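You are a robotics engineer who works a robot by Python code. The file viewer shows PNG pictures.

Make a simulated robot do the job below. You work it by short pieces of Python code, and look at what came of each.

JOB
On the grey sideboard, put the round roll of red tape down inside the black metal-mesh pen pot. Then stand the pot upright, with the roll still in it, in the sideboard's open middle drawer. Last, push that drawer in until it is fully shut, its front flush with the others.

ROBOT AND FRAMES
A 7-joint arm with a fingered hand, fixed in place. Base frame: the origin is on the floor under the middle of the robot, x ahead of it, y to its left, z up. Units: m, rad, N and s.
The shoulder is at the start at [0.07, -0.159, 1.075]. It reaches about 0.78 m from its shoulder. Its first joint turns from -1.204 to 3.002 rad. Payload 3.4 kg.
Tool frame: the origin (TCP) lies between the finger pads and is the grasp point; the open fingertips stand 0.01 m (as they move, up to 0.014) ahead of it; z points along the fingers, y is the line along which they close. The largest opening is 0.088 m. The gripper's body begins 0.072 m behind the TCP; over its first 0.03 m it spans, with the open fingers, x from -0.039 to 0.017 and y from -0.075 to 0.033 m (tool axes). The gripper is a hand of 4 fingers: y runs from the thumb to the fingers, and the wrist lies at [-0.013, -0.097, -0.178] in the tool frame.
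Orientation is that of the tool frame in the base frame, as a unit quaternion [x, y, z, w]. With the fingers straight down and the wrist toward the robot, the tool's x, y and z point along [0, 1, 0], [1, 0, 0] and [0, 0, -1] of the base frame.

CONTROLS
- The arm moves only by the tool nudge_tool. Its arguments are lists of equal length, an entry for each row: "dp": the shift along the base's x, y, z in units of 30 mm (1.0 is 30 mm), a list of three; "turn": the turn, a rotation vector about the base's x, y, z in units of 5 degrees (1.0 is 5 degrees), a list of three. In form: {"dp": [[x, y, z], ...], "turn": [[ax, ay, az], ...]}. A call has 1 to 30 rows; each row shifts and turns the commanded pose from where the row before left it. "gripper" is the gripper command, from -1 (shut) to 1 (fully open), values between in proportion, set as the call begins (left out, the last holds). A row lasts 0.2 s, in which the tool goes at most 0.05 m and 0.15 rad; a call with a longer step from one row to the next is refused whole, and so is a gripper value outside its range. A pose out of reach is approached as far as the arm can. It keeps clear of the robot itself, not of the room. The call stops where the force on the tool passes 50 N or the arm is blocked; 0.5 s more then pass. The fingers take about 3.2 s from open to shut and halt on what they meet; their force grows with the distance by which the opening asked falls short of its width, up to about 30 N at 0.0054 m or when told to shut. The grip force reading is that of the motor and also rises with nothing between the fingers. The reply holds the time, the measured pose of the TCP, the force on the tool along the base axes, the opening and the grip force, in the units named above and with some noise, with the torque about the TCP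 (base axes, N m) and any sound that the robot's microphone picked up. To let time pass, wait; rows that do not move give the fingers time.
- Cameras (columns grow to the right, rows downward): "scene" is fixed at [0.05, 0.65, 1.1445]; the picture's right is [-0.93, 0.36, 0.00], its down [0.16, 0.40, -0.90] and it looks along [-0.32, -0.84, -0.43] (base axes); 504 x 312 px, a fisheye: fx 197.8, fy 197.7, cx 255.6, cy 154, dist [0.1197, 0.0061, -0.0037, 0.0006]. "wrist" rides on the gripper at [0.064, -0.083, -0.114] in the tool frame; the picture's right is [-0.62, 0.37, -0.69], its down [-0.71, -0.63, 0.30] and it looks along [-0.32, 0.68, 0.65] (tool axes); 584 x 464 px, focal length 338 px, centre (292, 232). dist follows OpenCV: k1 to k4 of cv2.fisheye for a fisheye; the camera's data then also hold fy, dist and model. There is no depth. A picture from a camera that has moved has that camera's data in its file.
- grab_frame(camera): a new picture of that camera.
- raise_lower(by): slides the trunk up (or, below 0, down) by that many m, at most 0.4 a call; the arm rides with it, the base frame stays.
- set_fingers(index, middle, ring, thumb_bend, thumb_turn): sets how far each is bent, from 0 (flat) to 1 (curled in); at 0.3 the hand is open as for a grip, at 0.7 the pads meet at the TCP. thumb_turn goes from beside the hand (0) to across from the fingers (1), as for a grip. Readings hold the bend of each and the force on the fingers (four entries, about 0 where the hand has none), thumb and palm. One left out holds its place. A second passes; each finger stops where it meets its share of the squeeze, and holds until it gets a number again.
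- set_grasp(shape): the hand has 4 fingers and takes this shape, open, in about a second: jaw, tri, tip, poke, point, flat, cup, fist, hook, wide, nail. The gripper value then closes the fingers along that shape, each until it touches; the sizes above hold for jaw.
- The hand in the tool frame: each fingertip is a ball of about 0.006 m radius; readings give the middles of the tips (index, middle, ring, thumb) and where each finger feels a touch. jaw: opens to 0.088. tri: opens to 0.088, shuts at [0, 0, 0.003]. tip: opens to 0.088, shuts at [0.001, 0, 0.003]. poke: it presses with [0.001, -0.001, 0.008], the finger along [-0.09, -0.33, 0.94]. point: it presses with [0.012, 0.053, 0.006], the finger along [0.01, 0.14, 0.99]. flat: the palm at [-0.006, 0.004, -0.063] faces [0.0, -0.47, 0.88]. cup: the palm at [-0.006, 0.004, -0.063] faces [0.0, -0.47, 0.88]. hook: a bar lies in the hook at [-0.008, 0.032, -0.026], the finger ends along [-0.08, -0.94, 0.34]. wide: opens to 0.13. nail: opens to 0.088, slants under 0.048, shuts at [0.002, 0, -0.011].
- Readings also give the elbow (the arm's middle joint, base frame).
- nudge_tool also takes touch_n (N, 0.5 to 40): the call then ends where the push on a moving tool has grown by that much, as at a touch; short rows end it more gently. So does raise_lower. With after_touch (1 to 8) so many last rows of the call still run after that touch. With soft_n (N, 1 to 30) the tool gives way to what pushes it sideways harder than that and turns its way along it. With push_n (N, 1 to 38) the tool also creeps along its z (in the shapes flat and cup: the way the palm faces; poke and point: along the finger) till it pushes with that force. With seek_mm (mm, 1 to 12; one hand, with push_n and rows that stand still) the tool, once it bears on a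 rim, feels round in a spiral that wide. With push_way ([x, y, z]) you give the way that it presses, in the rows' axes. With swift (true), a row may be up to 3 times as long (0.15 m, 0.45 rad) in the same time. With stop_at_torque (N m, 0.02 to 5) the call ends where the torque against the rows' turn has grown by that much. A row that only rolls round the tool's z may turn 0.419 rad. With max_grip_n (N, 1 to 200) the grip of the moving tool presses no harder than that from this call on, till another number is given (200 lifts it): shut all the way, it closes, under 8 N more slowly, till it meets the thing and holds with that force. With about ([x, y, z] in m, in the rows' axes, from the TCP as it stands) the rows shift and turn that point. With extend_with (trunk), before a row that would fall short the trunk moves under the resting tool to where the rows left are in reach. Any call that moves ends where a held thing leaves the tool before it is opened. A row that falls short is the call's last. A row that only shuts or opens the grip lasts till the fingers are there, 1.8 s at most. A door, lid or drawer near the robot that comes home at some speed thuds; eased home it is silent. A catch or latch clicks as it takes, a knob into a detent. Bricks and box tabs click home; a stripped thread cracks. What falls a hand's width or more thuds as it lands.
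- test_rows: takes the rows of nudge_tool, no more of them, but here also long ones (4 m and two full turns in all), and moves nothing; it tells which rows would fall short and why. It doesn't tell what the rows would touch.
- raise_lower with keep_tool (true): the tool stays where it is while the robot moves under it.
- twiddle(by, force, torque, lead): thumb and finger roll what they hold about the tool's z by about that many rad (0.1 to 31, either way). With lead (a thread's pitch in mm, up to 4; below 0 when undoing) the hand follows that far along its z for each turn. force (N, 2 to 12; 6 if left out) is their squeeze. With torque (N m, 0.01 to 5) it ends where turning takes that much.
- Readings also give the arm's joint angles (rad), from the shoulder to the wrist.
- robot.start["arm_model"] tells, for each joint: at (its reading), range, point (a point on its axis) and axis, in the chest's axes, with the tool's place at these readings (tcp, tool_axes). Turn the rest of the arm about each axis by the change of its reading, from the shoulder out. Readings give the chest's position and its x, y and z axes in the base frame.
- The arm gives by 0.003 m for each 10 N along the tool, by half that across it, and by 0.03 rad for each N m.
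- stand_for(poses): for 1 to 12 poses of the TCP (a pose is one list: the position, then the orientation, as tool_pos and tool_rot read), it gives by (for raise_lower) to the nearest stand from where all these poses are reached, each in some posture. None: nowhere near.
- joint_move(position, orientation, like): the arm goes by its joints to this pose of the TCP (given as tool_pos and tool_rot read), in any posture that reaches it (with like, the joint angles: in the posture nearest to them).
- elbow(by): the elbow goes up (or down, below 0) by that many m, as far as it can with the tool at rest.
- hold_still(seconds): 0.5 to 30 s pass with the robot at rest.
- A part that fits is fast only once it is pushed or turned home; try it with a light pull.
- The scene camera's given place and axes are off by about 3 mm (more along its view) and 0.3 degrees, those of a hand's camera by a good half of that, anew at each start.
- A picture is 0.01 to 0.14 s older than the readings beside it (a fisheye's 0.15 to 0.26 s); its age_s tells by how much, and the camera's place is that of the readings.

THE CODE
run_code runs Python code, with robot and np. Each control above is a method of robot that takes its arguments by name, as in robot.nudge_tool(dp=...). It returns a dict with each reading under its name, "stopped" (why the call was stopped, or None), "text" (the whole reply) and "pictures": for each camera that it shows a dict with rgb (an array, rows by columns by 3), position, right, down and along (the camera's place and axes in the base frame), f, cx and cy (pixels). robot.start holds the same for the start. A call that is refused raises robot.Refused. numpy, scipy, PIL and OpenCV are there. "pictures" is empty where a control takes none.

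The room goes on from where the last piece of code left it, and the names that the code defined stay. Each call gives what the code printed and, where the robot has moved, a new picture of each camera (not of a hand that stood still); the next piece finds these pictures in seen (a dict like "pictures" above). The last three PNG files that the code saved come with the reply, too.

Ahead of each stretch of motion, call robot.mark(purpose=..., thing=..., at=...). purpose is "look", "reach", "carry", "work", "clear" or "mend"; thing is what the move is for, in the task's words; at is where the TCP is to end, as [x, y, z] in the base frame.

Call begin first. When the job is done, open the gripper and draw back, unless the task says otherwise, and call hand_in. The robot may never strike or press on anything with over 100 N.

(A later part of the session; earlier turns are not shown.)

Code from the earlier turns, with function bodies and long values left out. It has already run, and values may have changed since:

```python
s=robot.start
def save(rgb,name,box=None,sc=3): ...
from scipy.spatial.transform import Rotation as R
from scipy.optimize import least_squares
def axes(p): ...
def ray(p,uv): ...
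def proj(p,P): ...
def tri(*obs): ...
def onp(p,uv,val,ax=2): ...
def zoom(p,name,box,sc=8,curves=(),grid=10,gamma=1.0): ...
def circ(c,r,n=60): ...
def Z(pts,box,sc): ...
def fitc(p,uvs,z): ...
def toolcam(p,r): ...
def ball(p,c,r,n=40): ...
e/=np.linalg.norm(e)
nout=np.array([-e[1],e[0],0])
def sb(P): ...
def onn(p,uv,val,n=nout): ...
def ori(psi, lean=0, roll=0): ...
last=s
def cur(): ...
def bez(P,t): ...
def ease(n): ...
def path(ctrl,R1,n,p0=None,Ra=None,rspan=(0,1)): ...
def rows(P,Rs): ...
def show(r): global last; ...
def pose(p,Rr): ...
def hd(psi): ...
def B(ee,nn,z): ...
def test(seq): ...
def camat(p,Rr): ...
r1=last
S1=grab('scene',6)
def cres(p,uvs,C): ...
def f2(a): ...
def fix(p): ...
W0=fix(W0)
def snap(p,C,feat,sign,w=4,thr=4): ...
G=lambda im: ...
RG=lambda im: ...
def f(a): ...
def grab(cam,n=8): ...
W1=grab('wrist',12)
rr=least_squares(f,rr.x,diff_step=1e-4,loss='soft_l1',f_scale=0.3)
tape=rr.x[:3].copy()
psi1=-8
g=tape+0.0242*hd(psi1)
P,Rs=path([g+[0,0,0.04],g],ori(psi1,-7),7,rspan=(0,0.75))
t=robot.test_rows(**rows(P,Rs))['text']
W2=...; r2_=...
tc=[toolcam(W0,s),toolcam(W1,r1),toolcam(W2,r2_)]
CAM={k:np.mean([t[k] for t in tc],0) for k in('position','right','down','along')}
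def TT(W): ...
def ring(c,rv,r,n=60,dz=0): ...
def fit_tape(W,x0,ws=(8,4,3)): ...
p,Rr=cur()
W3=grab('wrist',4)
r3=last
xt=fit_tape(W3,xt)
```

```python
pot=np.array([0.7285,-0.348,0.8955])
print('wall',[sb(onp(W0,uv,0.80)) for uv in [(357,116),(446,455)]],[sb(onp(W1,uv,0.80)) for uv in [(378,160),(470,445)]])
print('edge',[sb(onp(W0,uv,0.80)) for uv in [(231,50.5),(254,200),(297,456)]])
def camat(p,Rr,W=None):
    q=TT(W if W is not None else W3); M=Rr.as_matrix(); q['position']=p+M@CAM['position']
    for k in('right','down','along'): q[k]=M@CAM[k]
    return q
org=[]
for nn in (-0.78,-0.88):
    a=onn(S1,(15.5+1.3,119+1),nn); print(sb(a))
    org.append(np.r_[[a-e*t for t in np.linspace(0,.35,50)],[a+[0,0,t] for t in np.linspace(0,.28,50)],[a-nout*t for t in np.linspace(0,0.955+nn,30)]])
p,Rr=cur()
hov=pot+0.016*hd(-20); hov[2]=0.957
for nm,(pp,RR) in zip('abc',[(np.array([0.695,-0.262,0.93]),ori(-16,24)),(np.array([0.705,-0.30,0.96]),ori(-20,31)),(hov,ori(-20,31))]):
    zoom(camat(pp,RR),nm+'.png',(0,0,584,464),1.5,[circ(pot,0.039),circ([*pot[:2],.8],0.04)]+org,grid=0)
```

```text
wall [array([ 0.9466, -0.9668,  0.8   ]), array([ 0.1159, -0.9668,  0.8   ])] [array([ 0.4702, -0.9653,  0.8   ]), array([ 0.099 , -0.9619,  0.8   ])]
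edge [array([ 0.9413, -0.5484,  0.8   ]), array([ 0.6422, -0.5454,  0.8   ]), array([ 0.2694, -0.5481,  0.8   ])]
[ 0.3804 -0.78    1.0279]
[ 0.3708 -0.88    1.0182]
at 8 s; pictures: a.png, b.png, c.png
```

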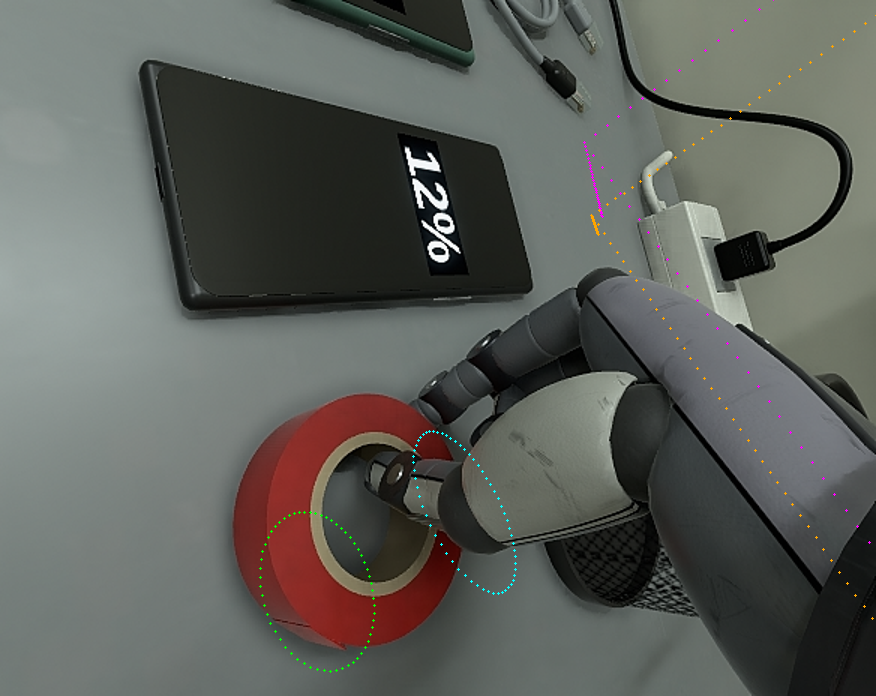

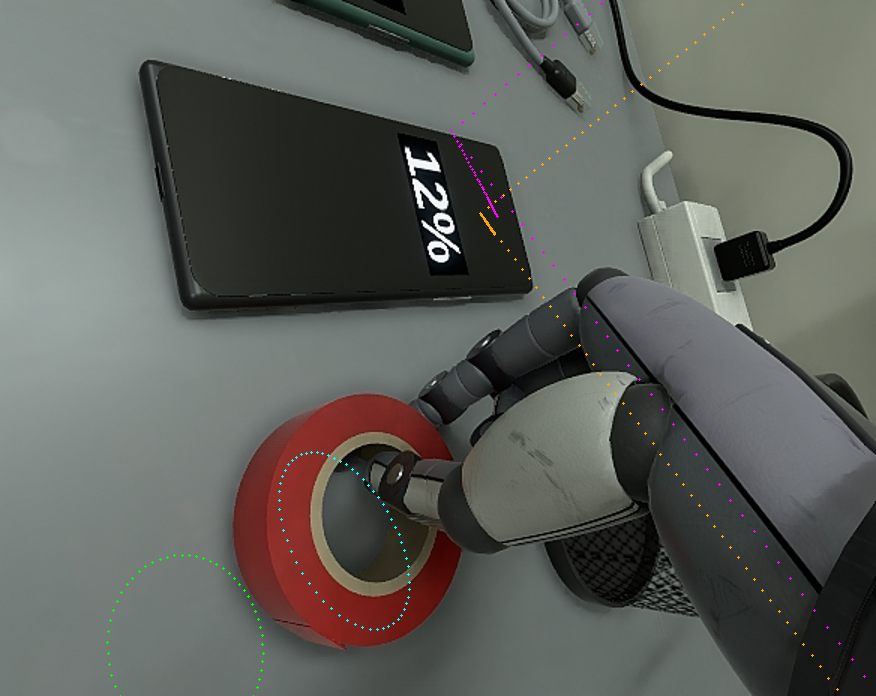

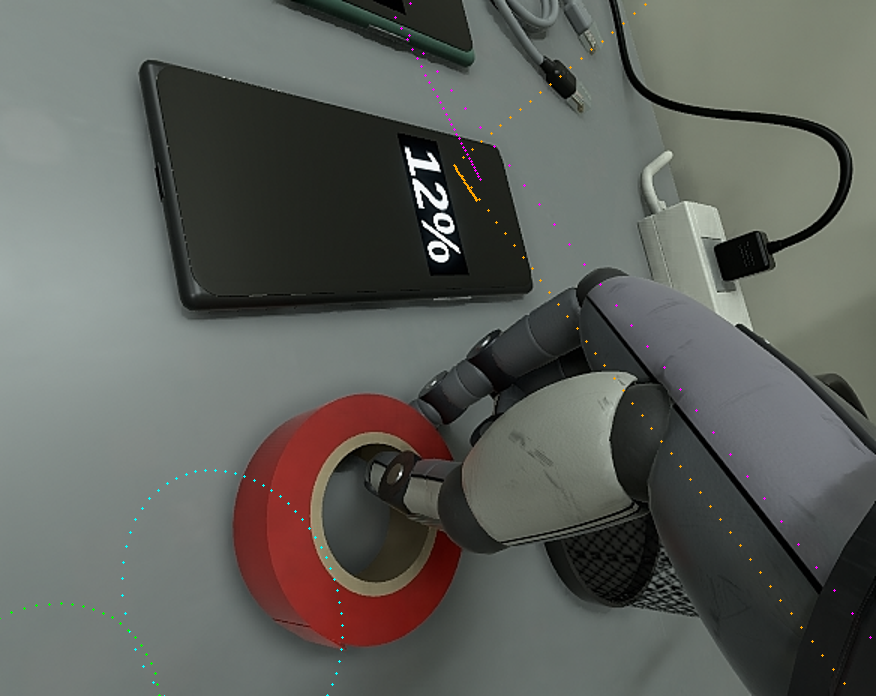

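```python
def tape_pts(x): return np.r_[ring(x[:3],x[3:],0.031,36),ring(x[:3],x[3:],0.031,36,0.0095),ring(x[:3],x[3:],0.031,36,0.019)]
def potclear(Q,rad=0,pc=None):
    pc=pot if pc is None else pc
    r_=np.linalg.norm(Q[:,:2]-pc[:2],axis=1)-0.0394; dz=Q[:,2]-pc[2]
    return np.minimum(np.hypot(r_,dz)-0.0026,np.hypot(r_,np.maximum(dz,0))-0.001)-rad
p,Rr=cur()
tgt=np.array([0.734,-0.336,0.960])
P,Rs=path([p+[0,0,0.09],p+[0.005,-0.01,0.16],tgt],ori(-20,31),16,rspan=(0.2,0.95))
tp=tape_pts(xt)
print([ (round(potclear(P[i]+Rs[i].apply(tp)).min(),3),round((P[i]+Rs[i].apply(tp))[:,2].min(),3)) for i in range(len(P))])
t=robot.test_rows(**rows(P,Rs))['text']; print(t)
if t.startswith('every'):
    robot.mark(purpose='carry',thing='roll of red tape',at=[float(hov[0]),float(hov[1]),0.88])
    show(robot.nudge_tool(**rows(P,Rs)))
    W4=grab('wrist'); r4=last; S4=grab('scene')
    xt=fit_tape(W4,xt,(12,8,4,3))
    zoom(W4,'a.png',(0,0,584,464),2.4,[circ(pot,0.0394),circ([*pot[:2],.8],0.04)],grid=20,gamma=0.8)
```

```text
[(np.float64(0.054), np.float64(0.799)), (np.float64(0.054), np.float64(0.801)), (np.float64(0.054), np.float64(0.807)), (np.float64(0.054), np.float64(0.817)), (np.float64(0.054), np.float64(0.83)), (np.float64(0.053), np.float64(0.847)), (np.float64(0.051), np.float64(0.865)), (np.float64(0.046), np.float64(0.881)), (np.float64(0.04), np.float64(0.896)), (np.float64(0.038), np.float64(0.91)), (np.float64(0.04), np.float64(0.919)), (np.float64(0.039), np.float64(0.923)), (np.float64(0.034), np.float64(0.923)), (np.float64(0.027), np.float64(0.921)), (np.float64(0.022), np.float64(0.919)), (np.float64(0.019), np.float64(0.917)), (np.float64(0.019), np.float64(0.917))]
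every row is in reach
fingertips at the last pose, as now bent (base frame): [[0.745, -0.338, 0.962], [0.709, -0.334, 0.996], [0.699, -0.345, 1.0], [0.728, -0.333, 0.953]]
time: 12.1
tool_pos: [0.7353, -0.3356, 0.9602]
tool_rot: [0.789, 0.554, 0.153, 0.217]
force: [0.2, 0.8, 0.1]
wrist_torque: [0.0, -0.01, 0.02]
finger_gap: 0.0065
grasp_force: 11.8
shape: tip
bend: [0.65, 1.0, 1.0, 0.66, 1.0]
finger forces: [11.5, 0.1, 0.0, 0.0, 11.6, 0.0]
fingertips: [[0.0012, 0.0094, 0.0045], [-0.007, -0.002, -0.0504], [-0.0217, -0.004, -0.055], [0.0, -0.0099, 0.0016]]
touch: [[0.0002, 0.0069, 0.0033], -, -, [0.0002, -0.0054, 0.0021]]
joint angles: [2.105, 0.545, 0.394, 1.145, -2.379, -0.41, 1.868]
elbow: [0.2957, -0.2935, 1.1787]
joints allow a turn about the tool's z of: [1.222, -1.047]
trunk travel left (down, up): [-0.698, 0.142]
chest position: [0.0008, -0.0012, 1.0757]
chest axes: [[1.0, 0.0, -0.001], [0.0, 1.0, 0.0013], [0.001, -0.0013, 1.0]]
tape in tool [ 0.0007 -0.0249 -0.0037] [-2.1 -0.3] 56 39 0.12
at 12 s; pictures: scene, wrist, a.png
```

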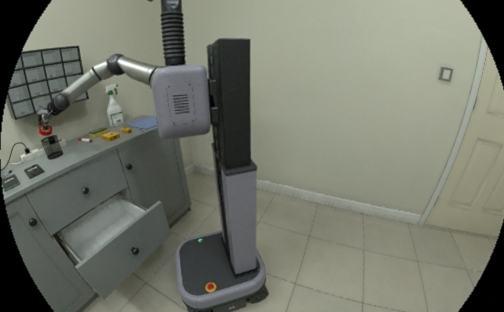

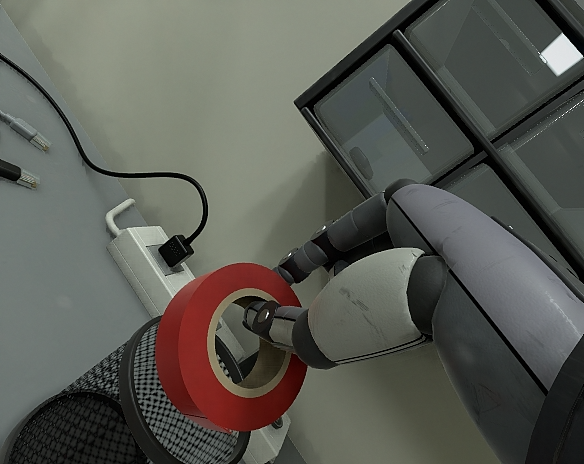

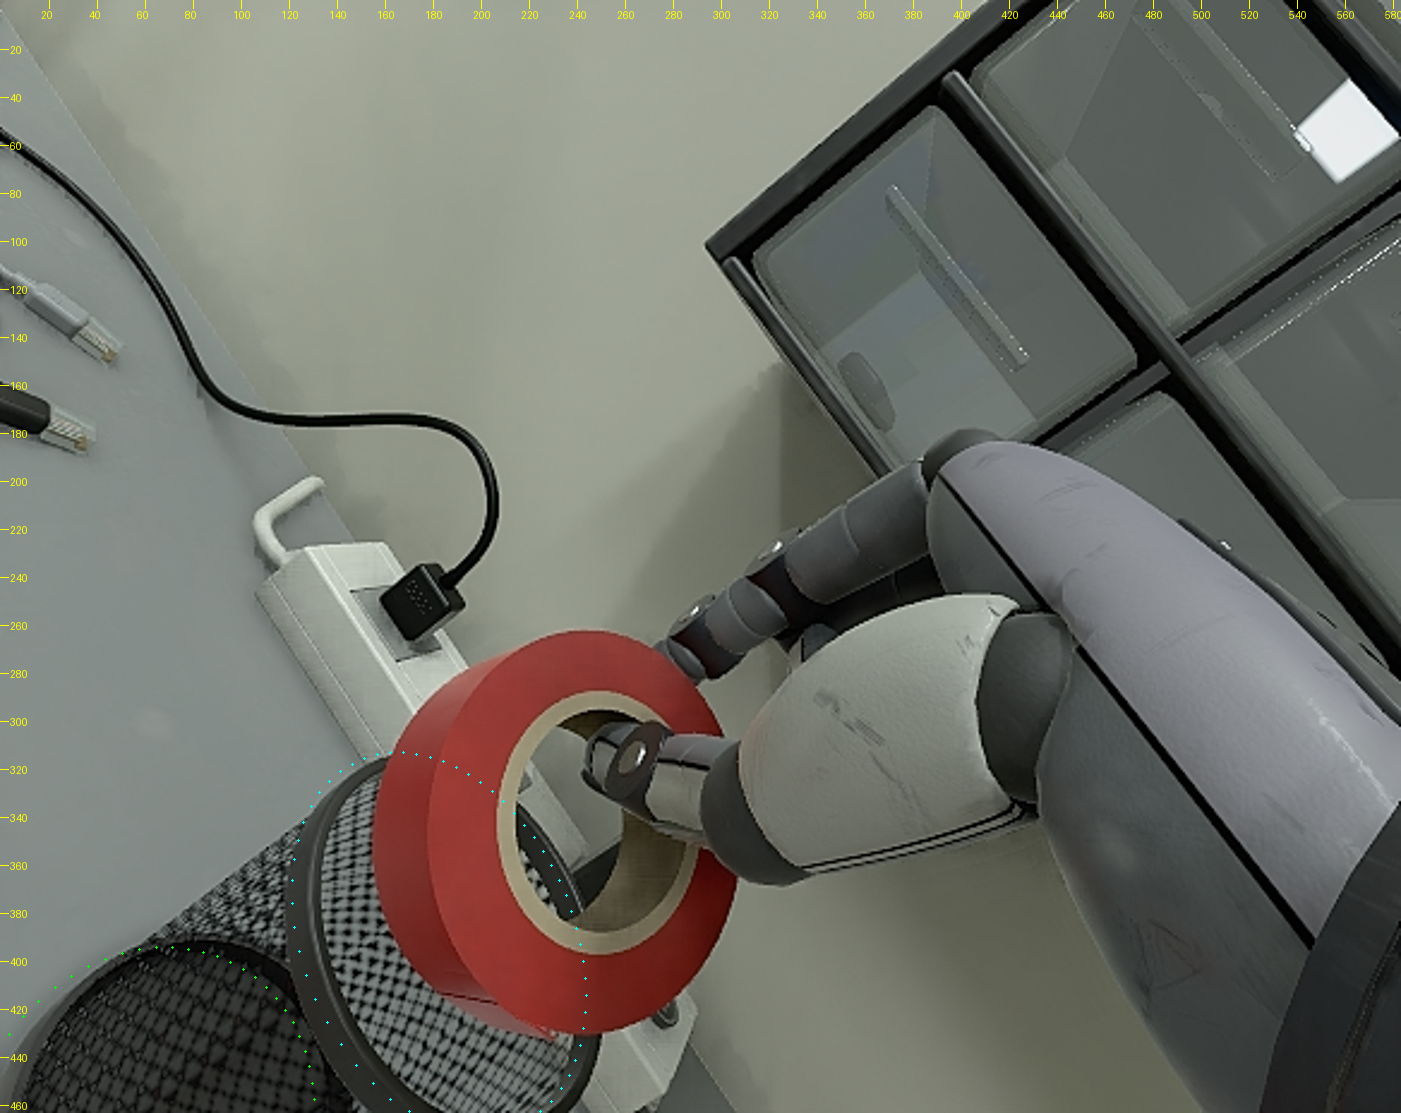

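```python
X,err=tri((S1,(16.0,120.3)),(W4,(293.5,101.5))); print(sb(X),err)
zoom(W4,'a.png',(100,295,280,464),7,gamma=0.6)
zoom(W1,'b.png',(300,340,480,430),7,gamma=0.6)
zoom(S4,'c.png',(20,90,90,170),13,gamma=0.7)
```

```text
[ 0.3785 -0.8437  1.0205] [0.001, 0.001]
at 12 s; pictures: a.png, b.png, c.png
```

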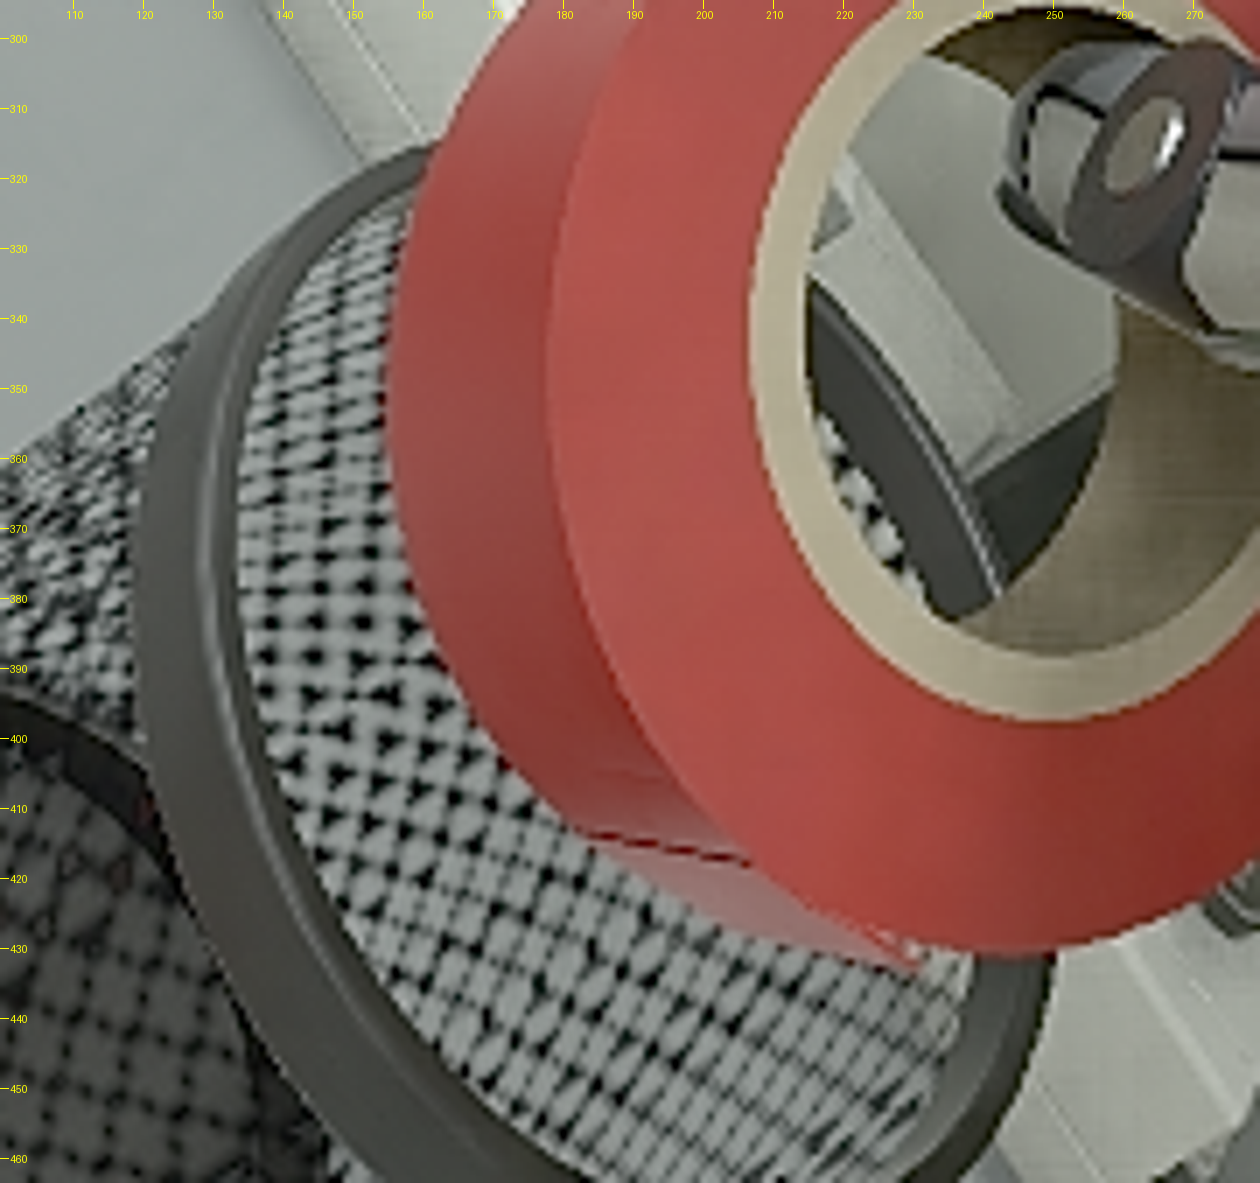

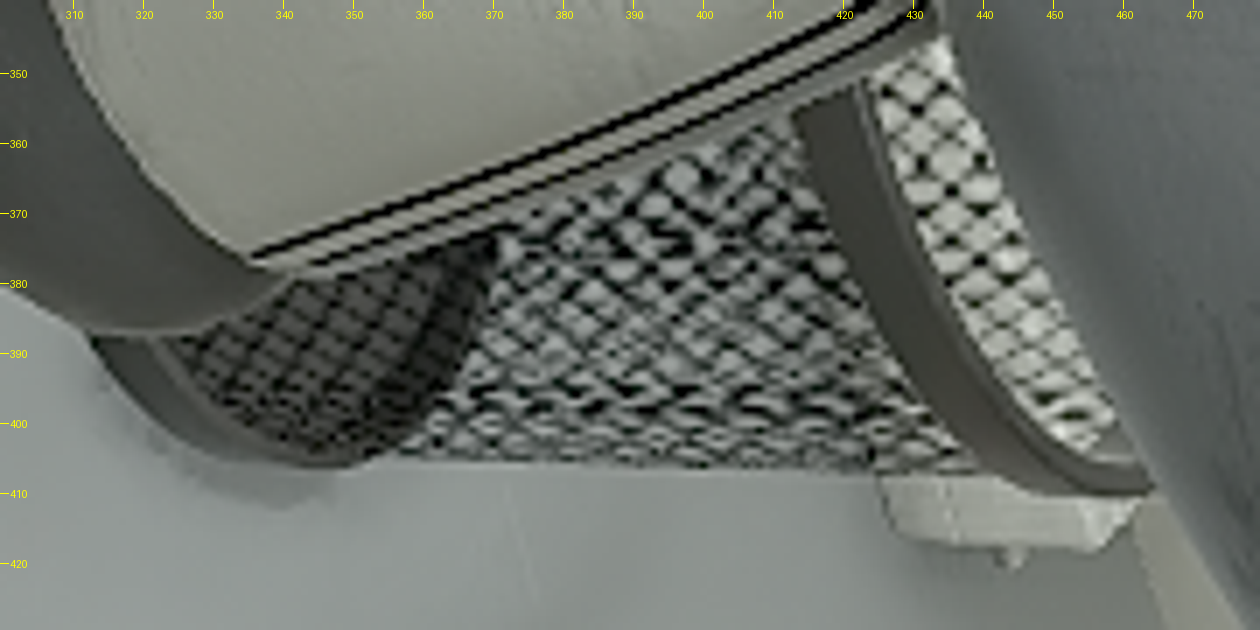

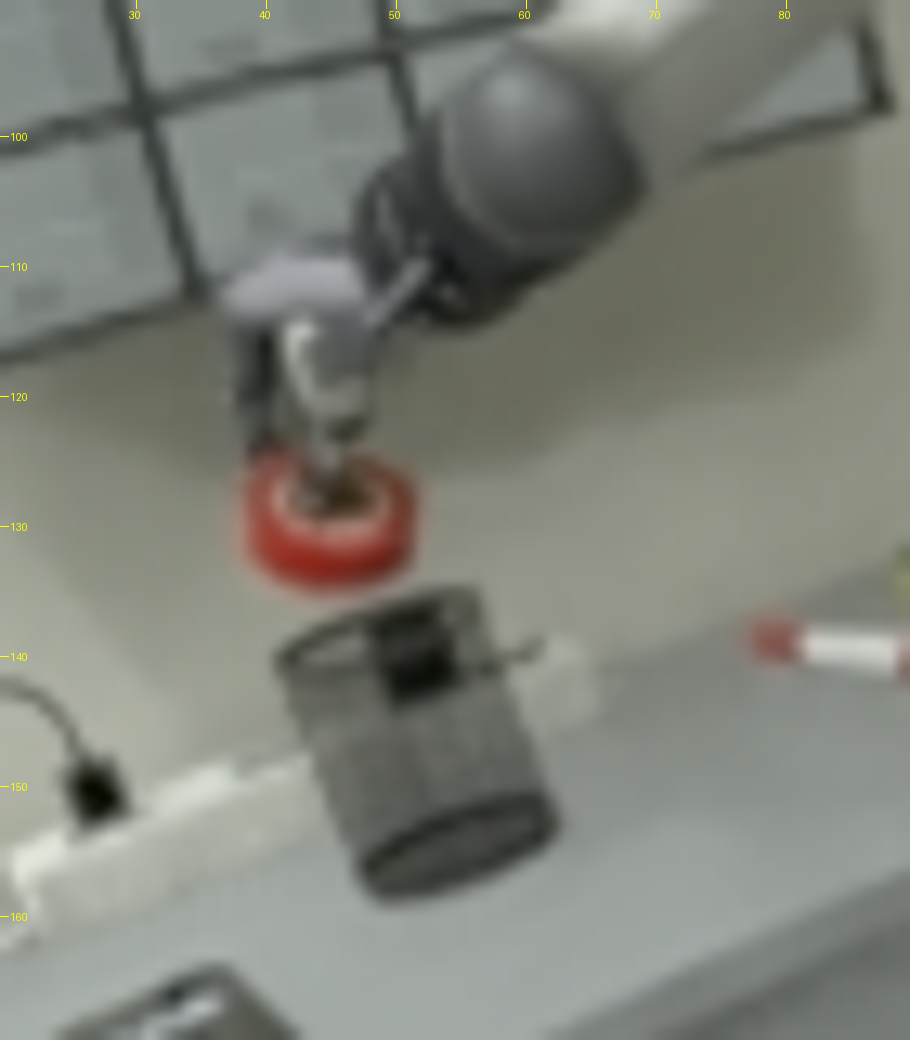

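```python
b=(100,295)
o4=dict(ti=Z([(350,225),(290,305),(252,410),(237,530),(248,680),(290,820),(360,960),(450,1075),(560,1165)],b,7),
 bo=Z([(165,395),(140,500),(133,620),(145,770),(195,920),(270,1060),(355,1165)],b,7),
 to=Z([(825,283),(890,355),(955,455),(1000,560),(1056,970),(1040,1060),(995,1150)],b,7),
 bi=Z([(820,410),(870,485),(915,580),(972,970),(955,1040)],b,7))
b=(300,340)
o1_=dict(ti=Z([(875,90),(915,210),(965,320),(1030,415)],b,7),bo=Z([(795,125),(835,240),(890,350),(955,438)],b,7))
b=(300,360)
o0_=dict(ti=Z([(1015,580),(970,490),(952,370),(965,260)],b,8),bo=Z([(1000,600),(945,500),(925,370),(945,250)],b,8),to=Z([(1015,186),(1085,230),(1130,340),(1150,470)],b,8),bi=Z([(1065,245),(1115,470),(1108,560)],b,8))
def rimc(a,k,n=500):
    return circ([a[0],a[1],a[2] if k[0]=='t' else a[2]-a[5]],a[3] if k[1]=='i' else a[4],n)
def fr(a): return np.concatenate([cres(W,o[k],rimc(a,k)) for W,o in((W4,o4),(W1,o1_),(W0,o0_)) for k in o])
ro=least_squares(fr,[*pot[:2],0.899,0.038,0.041,0.006],diff_step=1e-4); print(ro.x.round(4),ro.fun.round(1))
rim=ro.x.copy()
# this view alone, with the size known, via the nominal camera mount
p,Rr=cur(); W4n=camat(p,Rr,W4)
for Wx in (W4,W4n):
    o=least_squares(lambda a:np.concatenate([cres(Wx,o4[k],rimc([*a,*rim[3:]],k)) for k in o4]),rim[:3],diff_step=1e-4); print(o.x.round(4),np.abs(o.fun).max().round(1))
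T4=TT(W4)
for n,uv,xs in [('thumb IP cap',(263,315),(0.007,0.008)),('thumb MCP',(321,337),(0,0.002)),('thenar',(365,303),(0,0.002)),('CMC',(425,297),(0,0.002)),('idx DIP',(288,254.5),(0.008,0.009,.01)),('idx PIP',(321,228),(0.011,0.013))]:
    print(n,[onp(T4,uv,x,0) for x in xs])
```

```text
[ 0.7265 -0.3499  0.8984  0.0376  0.0402  0.0061] [ 0.  -0.3 -0.4 -0.2  0.4  0.4  0.6  0.5  0.4 -0.4 -0.7 -0.8  0.2 -0.
  0.1  0.1  0.5  0.8  0.7 -0.1 -0.1  0.7  0.6 -0.5 -0.6 -1.  -0.6 -0.6
  0.1 -0.3 -0.4 -0.7  0.4  0.  -0.6 -1.3  0.2  1.3  1.3  1.3 -1.   0.2
  0.2 -0.4  1.6  0.9  0.1 -0.3  1.6 -0.3 -0.3]
[ 0.7264 -0.3501  0.8983] 1.0
[ 0.7286 -0.35    0.8981] 1.0
thumb IP cap [array([ 0.007 , -0.0193, -0.0123]), array([ 0.008 , -0.0204, -0.014 ])]
thumb MCP [array([ 0.    , -0.0274, -0.0395]), array([ 0.002 , -0.0291, -0.0418])]
thenar [array([ 0.    , -0.0164, -0.0534]), array([ 0.002 , -0.0184, -0.0553])]
CMC [array([ 0.    , -0.0186, -0.0735]), array([ 0.002 , -0.0206, -0.0747])]
idx DIP [array([ 0.008 ,  0.0152, -0.0081]), array([ 0.009 ,  0.0135, -0.01  ]), array([ 0.01  ,  0.0118, -0.0119])]
idx PIP [array([ 0.011 ,  0.0212, -0.0282]), array([ 0.013 ,  0.0174, -0.0314])]
at 12 s; pictures: none, as the robot has not moved
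```

```python
tc=[toolcam(r_['pictures']['wrist'],r_) for r_ in (s,r1,r2_,r3,r4) if 'wrist' in r_['pictures']]
print(len(tc),[t['position'].round(4) for t in tc])
CAM={k:np.mean([t[k] for t in tc],0) for k in('position','right','down','along')}
W4n=camat(*cur(),W4)
o=least_squares(lambda a:np.concatenate([cres(W4n,o4[k],rimc([*a,*rim[3:]],k)) for k in o4]),rim[:3],diff_step=1e-4); rimrel=o.x.copy(); print(rimrel.round(4))
xt=fit_tape(W4,xt,(3,))
def chain(J):
    J=np.array(J); return np.concatenate([np.linspace(a,b,6) for a,b in zip(J[:-1],J[1:])])
def hand(op=0):
    th=chain([(0,-0.0105-op,0.002,.0065),(0,-0.0195-.7*op,-0.0125,.0085),(0,-0.028-.35*op,-0.04,.0105),(0,-0.019-.2*op,-0.056,.017),(-.003,-0.022,-0.08,.018),(-.012,-0.05,-0.115,.033)])
    ix=chain([(0.001,0.011,0.004,.0065),(0.002,0.0165,-0.008,.0075),(0.004,0.022,-0.028,.009),(0.008,0.022,-0.067,.011)])
    m=chain([(-.008,.022,-.067,.01),(-.008,.008,-.027,.009),(-.008,-.01,-.035,.008)]); rg=chain([(-.027,.02,-.07,.011),(-.025,.008,-.03,.009),(-.022,-.012,-.04,.008)])
    return dict(thumb=th,index=ix,rest=np.r_[m,rg])
def clr(Q,rad,pc):
    r_=np.linalg.norm(Q[:,:2]-pc[:2],axis=1); dr=np.abs(r_-0.0389)-0.0013; dz=Q[:,2]-pc[2]
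    return (np.where(dz>0,np.hypot(np.maximum(dr,0),dz),dr)-rad).min()
def allclr(pp,RR,op=0,pc=None):
    pc=rimrel if pc is None else pc
    d={k:clr(pp+RR.apply(v[:,:3]),v[:,3],pc) for k,v in hand(op).items()}; d['tape']=clr(pp+RR.apply(tape_pts(xt)),0,pc); return d
for lean in (22,26,31,36):
    for dep in (0.0,0.006,0.012,0.018,0.024):
        best=max(((min(allclr(rimrel+h*hd(-20)-[0,0,dep],ori(-20,lean),0.01).values()),h) for h in np.arange(0.008,0.024,0.0005)))
        pp=rimrel+best[1]*hd(-20)-[0,0,dep]
        print(lean,dep,round(best[1],4),{k:round(float(v)*1e3,1) for k,v in allclr(pp,ori(-20,lean),0.01).items()},'low',(pp+ori(-20,lean).apply(tape_pts(xt)))[:,2].min().round(3))
```

```text
1 [array([ 0.0645, -0.0832, -0.1144])]
[ 0.728  -0.3503  0.8984]
tape in tool [ 0.0003 -0.0251 -0.0043] [-2.1 -0.3] 55 37 0.11
22 0.0 0.0175 {'thumb': 13.4, 'index': 1.9, 'rest': 23.1, 'tape': 2.0} low 0.863
22 0.006 0.017 {'thumb': 9.4, 'index': 1.7, 'rest': 17.5, 'tape': 1.5} low 0.857
22 0.012 0.0165 {'thumb': 5.4, 'index': 1.4, 'rest': 12.1, 'tape': 1.0} low 0.851
22 0.018 0.0165 {'thumb': 1.8, 'index': 1.2, 'rest': 7.0, 'tape': 1.0} low 0.845
22 0.024 0.0175 {'thumb': 0.5, 'index': 0.2, 'rest': 2.4, 'tape': 2.0} low 0.839
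26 0.0 0.017 {'thumb': 10.5, 'index': 2.5, 'rest': 23.2, 'tape': 2.8} low 0.86
26 0.006 0.0165 {'thumb': 6.3, 'index': 2.7, 'rest': 17.6, 'tape': 2.3} low 0.854
26 0.012 0.0165 {'thumb': 2.6, 'index': 2.4, 'rest': 12.2, 'tape': 2.3} low 0.848
26 0.018 0.0185 {'thumb': 0.6, 'index': 0.2, 'rest': 6.8, 'tape': 4.1} low 0.842
26 0.024 0.019 {'thumb': -0.4, 'index': -0.3, 'rest': 2.4, 'tape': 4.4} low 0.836
31 0.0 0.016 {'thumb': 6.8, 'index': 3.8, 'rest': 22.2, 'tape': 3.4} low 0.856
31 0.006 0.0165 {'thumb': 2.8, 'index': 3.1, 'rest': 16.8, 'tape': 3.8} low 0.85
31 0.012 0.019 {'thumb': 0.3, 'index': 0.6, 'rest': 11.7, 'tape': 4.7} low 0.844
31 0.018 0.0205 {'thumb': -0.5, 'index': -0.9, 'rest': 6.4, 'tape': 3.8} low 0.838
31 0.024 0.021 {'thumb': -1.7, 'index': -1.4, 'rest': 2.3, 'tape': 3.4} low 0.832
36 0.0 0.0165 {'thumb': 3.4, 'index': 3.8, 'rest': 19.2, 'tape': 4.8} low 0.853
36 0.006 0.019 {'thumb': 0.4, 'index': 0.8, 'rest': 14.4, 'tape': 3.9} low 0.847
36 0.012 0.021 {'thumb': -0.8, 'index': -1.2, 'rest': 10.2, 'tape': 2.5} low 0.841
36 0.018 0.022 {'thumb': -2.3, 'index': -2.2, 'rest': 6.1, 'tape': 1.8} low 0.835
36 0.024 0.0235 {'thumb': -3.2, 'index': -3.7, 'rest': 1.9, 'tape': 0.5} low 0.829
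at 12 s; pictures: none, as the robot has not moved
```

```python
p,Rr=cur()
fin=rimrel+0.0165*hd(-20)-[0,0,0.009]
mid=fin.copy(); mid[2]=0.930
P,Rs=path([mid+[0,0,0.026],mid],ori(-20,28.5),6)
print([round(min(allclr(P[i],Rs[i]).values()),4) for i in range(len(P))])
robot.mark(purpose='carry',thing='roll of red tape',at=fin.tolist())
show(robot.nudge_tool(**rows(P,Rs)))
r5=last; W5=grab('wrist')
print(last['pictures'].keys())
def toolfrom(W):
    Mw=axes(W); Mt=axes(CAM); M=Mw@Mt.T
    return W['position']-M@CAM['position'],R.from_matrix(M)
print(mid,toolfrom(W5)[0])
zoom(W5,'a.png',(140,240,360,464),5,[rimc(rim,k,80) for k in('ti','bo','to','bi')],gamma=0.65)
```

```text
[np.float64(0.0198), np.float64(0.0193), np.float64(0.0173), np.float64(0.0139), np.float64(0.0108), np.float64(0.0084), np.float64(0.0076)]
time: 13.8
tool_pos: [0.7433, -0.3579, 0.9285]
tool_rot: [0.794, 0.554, 0.142, 0.206]
force: [0.4, -0.4, -0.7]
wrist_torque: [0.01, 0.0, -0.01]
finger_gap: 0.0065
grasp_force: 11.6
shape: tip
bend: [0.65, 1.0, 1.0, 0.66, 1.0]
finger forces: [11.5, 0.0, 0.0, 0.0, 11.7, 0.1]
fingertips: [[0.0012, 0.0094, 0.0045], [-0.007, -0.002, -0.0504], [-0.0217, -0.004, -0.055], [0.0, -0.0099, 0.0016]]
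touch: [[0.0013, 0.0077, 0.0041], -, -, [-0.0001, -0.0059, 0.0021]]
joint angles: [1.99, 0.518, 0.374, 0.991, -2.297, -0.316, 1.815]
elbow: [0.3064, -0.2881, 1.1547]
joints allow a turn about the tool's z of: [1.047, -0.873]
trunk travel left (down, up): [-0.698, 0.142]
chest position: [0.0008, -0.0014, 1.0757]
chest axes: [[1.0, 0.0, -0.0011], [0.0, 1.0, 0.0015], [0.0011, -0.0015, 1.0]]
dict_keys([])
[ 0.74348437 -0.35591973  0.93      ] [ 0.74358794 -0.3548889   0.92905559]
at 14 s; pictures: scene, wrist, a.png
```

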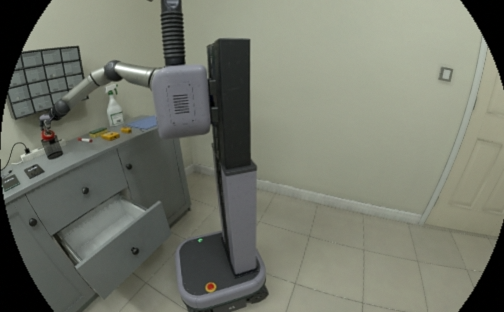

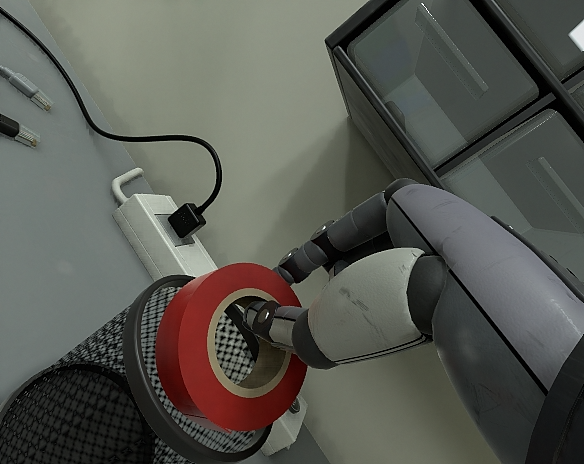

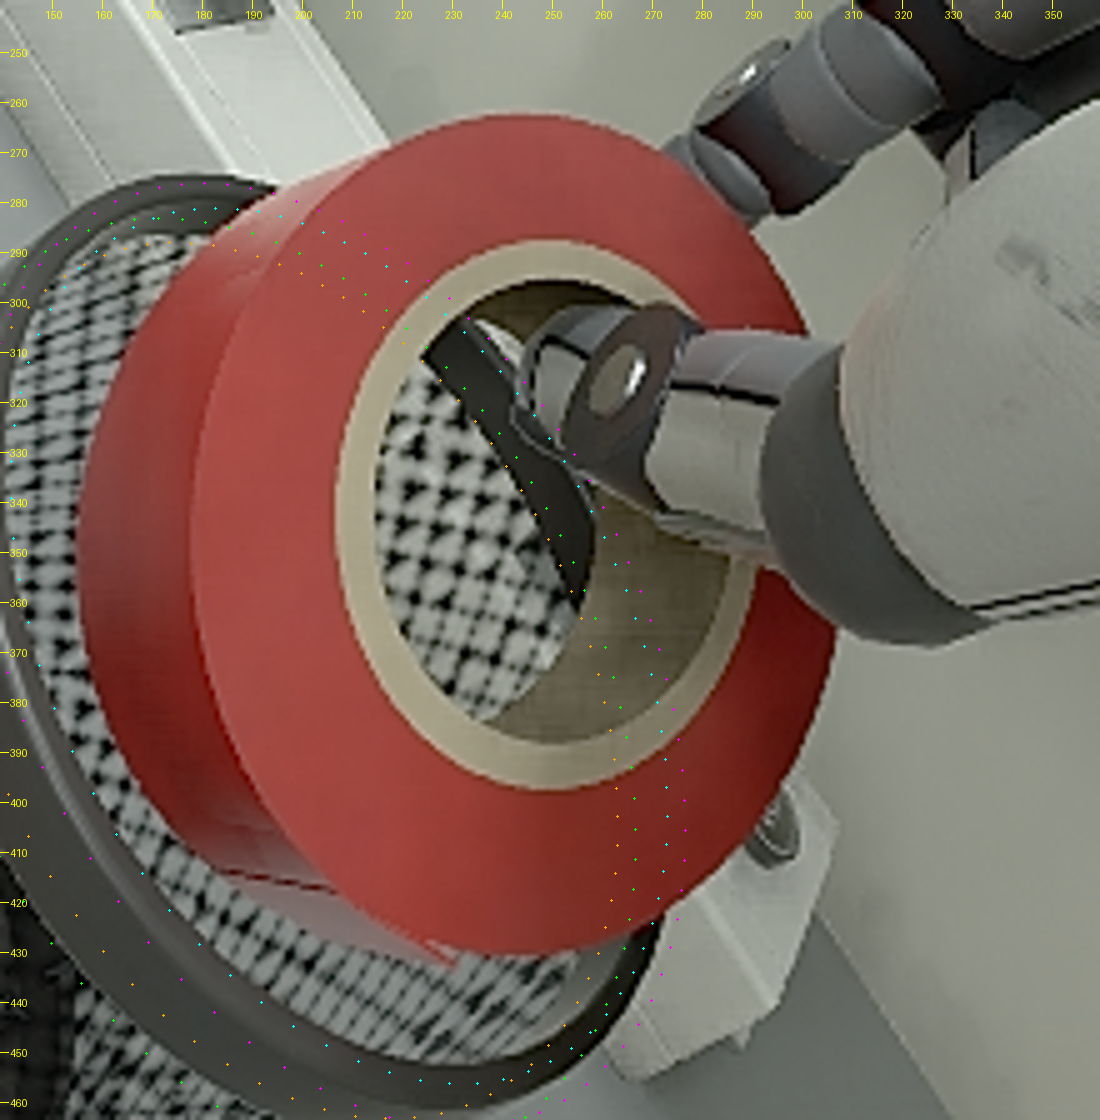

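```python
b=(140,240)
o5=dict(ti=Z([(9,400),(8,520),(25,635),(72,770),(150,900),(250,1000),(340,1050),(430,1066)],b,5),
 to=Z([(190,174),(265,184),(480,322),(520,380),(658,935),(625,1010),(560,1075),(470,1107)],b,5),
 bi=Z([(165,233),(425,362),(490,440),(540,525),(575,605),(550,990)],b,5),
 bo=Z([(0,857),(75,965),(170,1058),(260,1113)],b,5))
pt,Rt=toolfrom(W5)
o=least_squares(lambda a:np.concatenate([cres(W5,o5[k],rimc([*a,*rim[3:]],k)) for k in o5]),rim[:3],diff_step=1e-4); print(o.x.round(4),o.fun.round(1))
rimrel=o.x.copy()
xt=fit_tape(W5,xt,(3,))
lat=hd(70); d=pt-rimrel
print('h',d@hd(-20),'lat',d@lat,'up',d[2])
for dz in (0.01,0.02,0.03,0.04): print(dz,{k:round(float(v)*1e3,1) for k,v in allclr(pt-[0,0,dz],Rt,0.01).items()})
```

```text
[ 0.7278 -0.3493  0.8978] [-0.7 -1.2 -0.2  1.   2.   2.3  1.7  0.2  0.   0.2  1.2 -0.1  0.1  0.1
 -0.3 -0.2  0.1  0.4  0.7  0.7  0.9 -2.5 -0.7 -1.  -0.9 -0.8]
tape in tool [ 0.0003 -0.0251 -0.0043] [-2.1 -0.3] 56 40 0.12
h 0.016695240891162658 lat 0.00017191369788549448 up 0.03125683613351615
0.01 {'thumb': 23.1, 'index': 18.4, 'rest': 43.8, 'tape': 3.4}
0.02 {'thumb': 16.1, 'index': 9.6, 'rest': 34.0, 'tape': 3.4}
0.03 {'thumb': 9.2, 'index': 3.3, 'rest': 24.5, 'tape': 3.4}
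0.04 {'thumb': 2.6, 'index': 2.8, 'rest': 15.3, 'tape': 3.4}
at 14 s; pictures: none, as the robot has not moved
```

```python
def line(d,n):
    u=np.diff(ease(n)); return dict(dp=(np.outer(u,d)/0.03).round(4).tolist(),turn=[[0,0,0]]*n)
def lin(d,n):
    return dict(dp=[(np.array(d)/n/0.03).round(5).tolist()]*n,turn=[[0,0,0]]*n)
show(robot.nudge_tool(**lin([0,0,-0.040],8),touch_n=2.5))
W6=grab('wrist',4)
xt=fit_tape(W6,xt,(6,3))
zoom(W6,'a.png',(140,200,400,464),4,gamma=0.65)
```

```text
time: 15.8
tool_pos: [0.7432, -0.3565, 0.889]
tool_rot: [0.794, 0.555, 0.141, 0.207]
force: [-0.6, -0.7, -0.4]
wrist_torque: [0.0, -0.03, -0.01]
finger_gap: 0.0065
grasp_force: 12.4
shape: tip
bend: [0.65, 1.0, 1.0, 0.66, 1.0]
finger forces: [11.4, 0.1, 0.0, 0.0, 11.7, 0.0]
fingertips: [[0.0012, 0.0094, 0.0045], [-0.007, -0.002, -0.0504], [-0.0217, -0.004, -0.055], [0.0, -0.0099, 0.0016]]
touch: [[0.0018, 0.0067, 0.0039], -, -, [-0.0004, -0.0062, 0.0022]]
joint angles: [1.873, 0.546, 0.468, 0.953, -2.473, -0.344, 1.925]
elbow: [0.3112, -0.2928, 1.1241]
joints allow a turn about the tool's z of: [0.873, -0.873]
trunk travel left (down, up): [-0.698, 0.142]
chest position: [0.001, -0.0014, 1.0757]
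chest axes: [[1.0, 0.0, -0.0012], [0.0, 1.0, 0.0015], [0.0012, -0.0015, 1.0]]
tape in tool [ 0.0003 -0.0251 -0.0044] [-2.  -0.3] 45 37 0.19
at 16 s; pictures: scene, wrist, a.png
```

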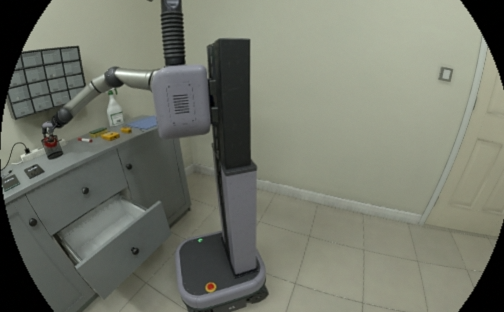

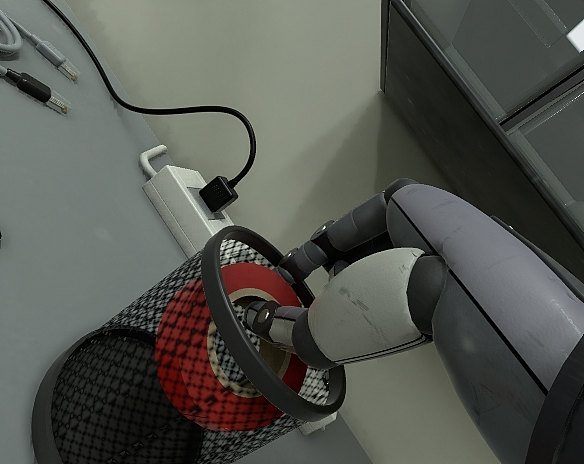

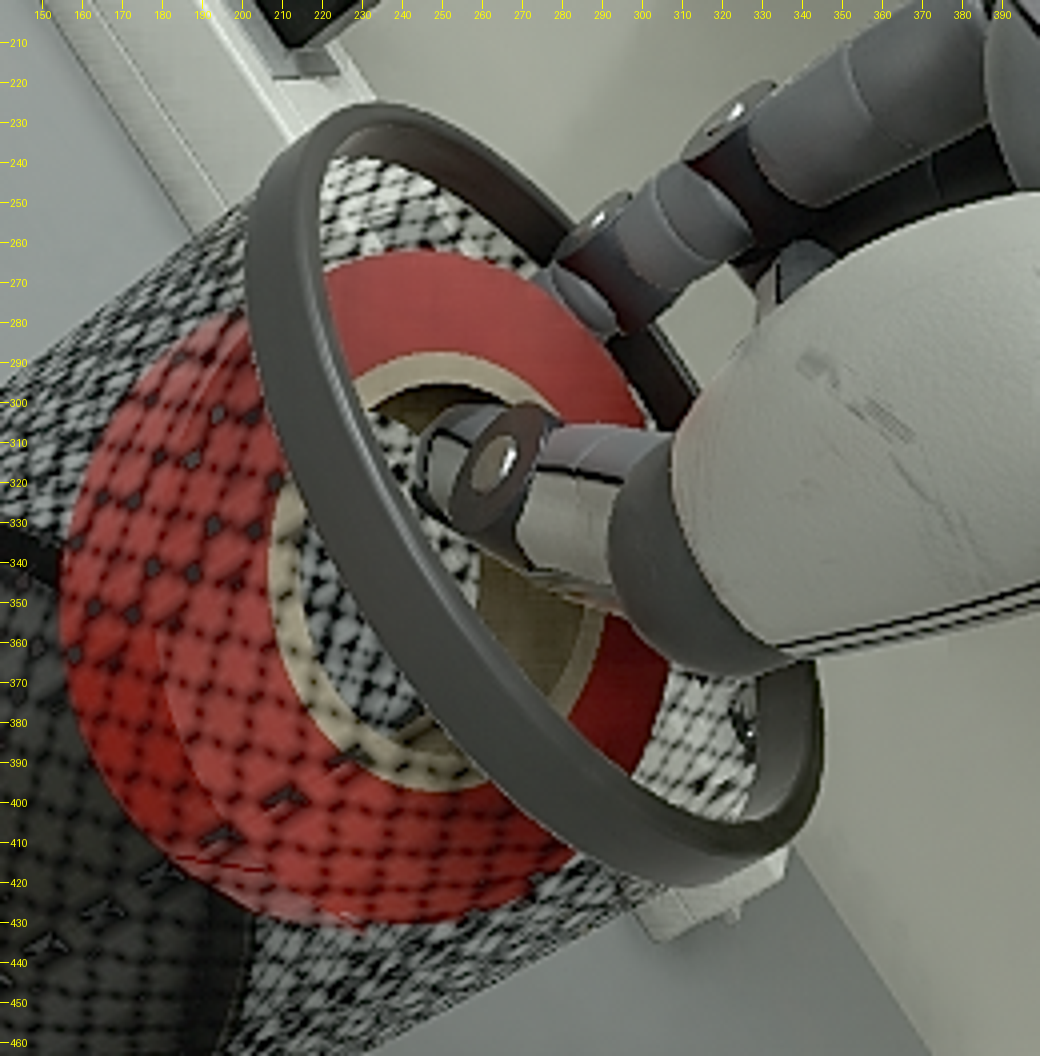

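```python
robot.mark(purpose='clear',thing='roll of red tape',at=list(last['tool_pos']))
show(robot.set_fingers(thumb_bend=0.57))
W7=grab('wrist',4); S7=grab('scene',6)
zoom(W7,'a.png',(0,180,400,464),3,[rimc([*rimrel,*rim[3:]],k,80) for k in('ti','bo')],gamma=0.65,grid=20)
zoom(S7,'b.png',(20,100,90,170),12,gamma=0.7)
```

```text
time: 17.2
tool_pos: [0.743, -0.3564, 0.8893]
tool_rot: [0.794, 0.555, 0.141, 0.207]
force: [-1.0, 0.5, -0.6]
mean force: [-0.13, 0.06, 0.19]
wrist_torque: [-0.01, 0.01, 0.0]
finger_gap: 0.0158
grasp_force: 0.0
shape: fingers
bend: [0.65, 1.0, 1.0, 0.59, 1.0]
finger forces: [0.0, 0.0, 0.1, 0.0, 0.0, 0.1]
fingertips: [[0.0012, 0.0094, 0.0045], [-0.007, -0.002, -0.0504], [-0.0217, -0.004, -0.055], [-0.0005, -0.0215, 0.0023]]
joint angles: [1.874, 0.546, 0.468, 0.955, -2.473, -0.342, 1.923]
elbow: [0.3112, -0.2928, 1.1241]
trunk travel left (down, up): [-0.698, 0.142]
chest position: [0.0008, -0.0013, 1.0757]
chest axes: [[1.0, 0.0, -0.0011], [0.0, 1.0, 0.0014], [0.0011, -0.0014, 1.0]]
at 17 s; pictures: scene, wrist, a.png, b.png
```

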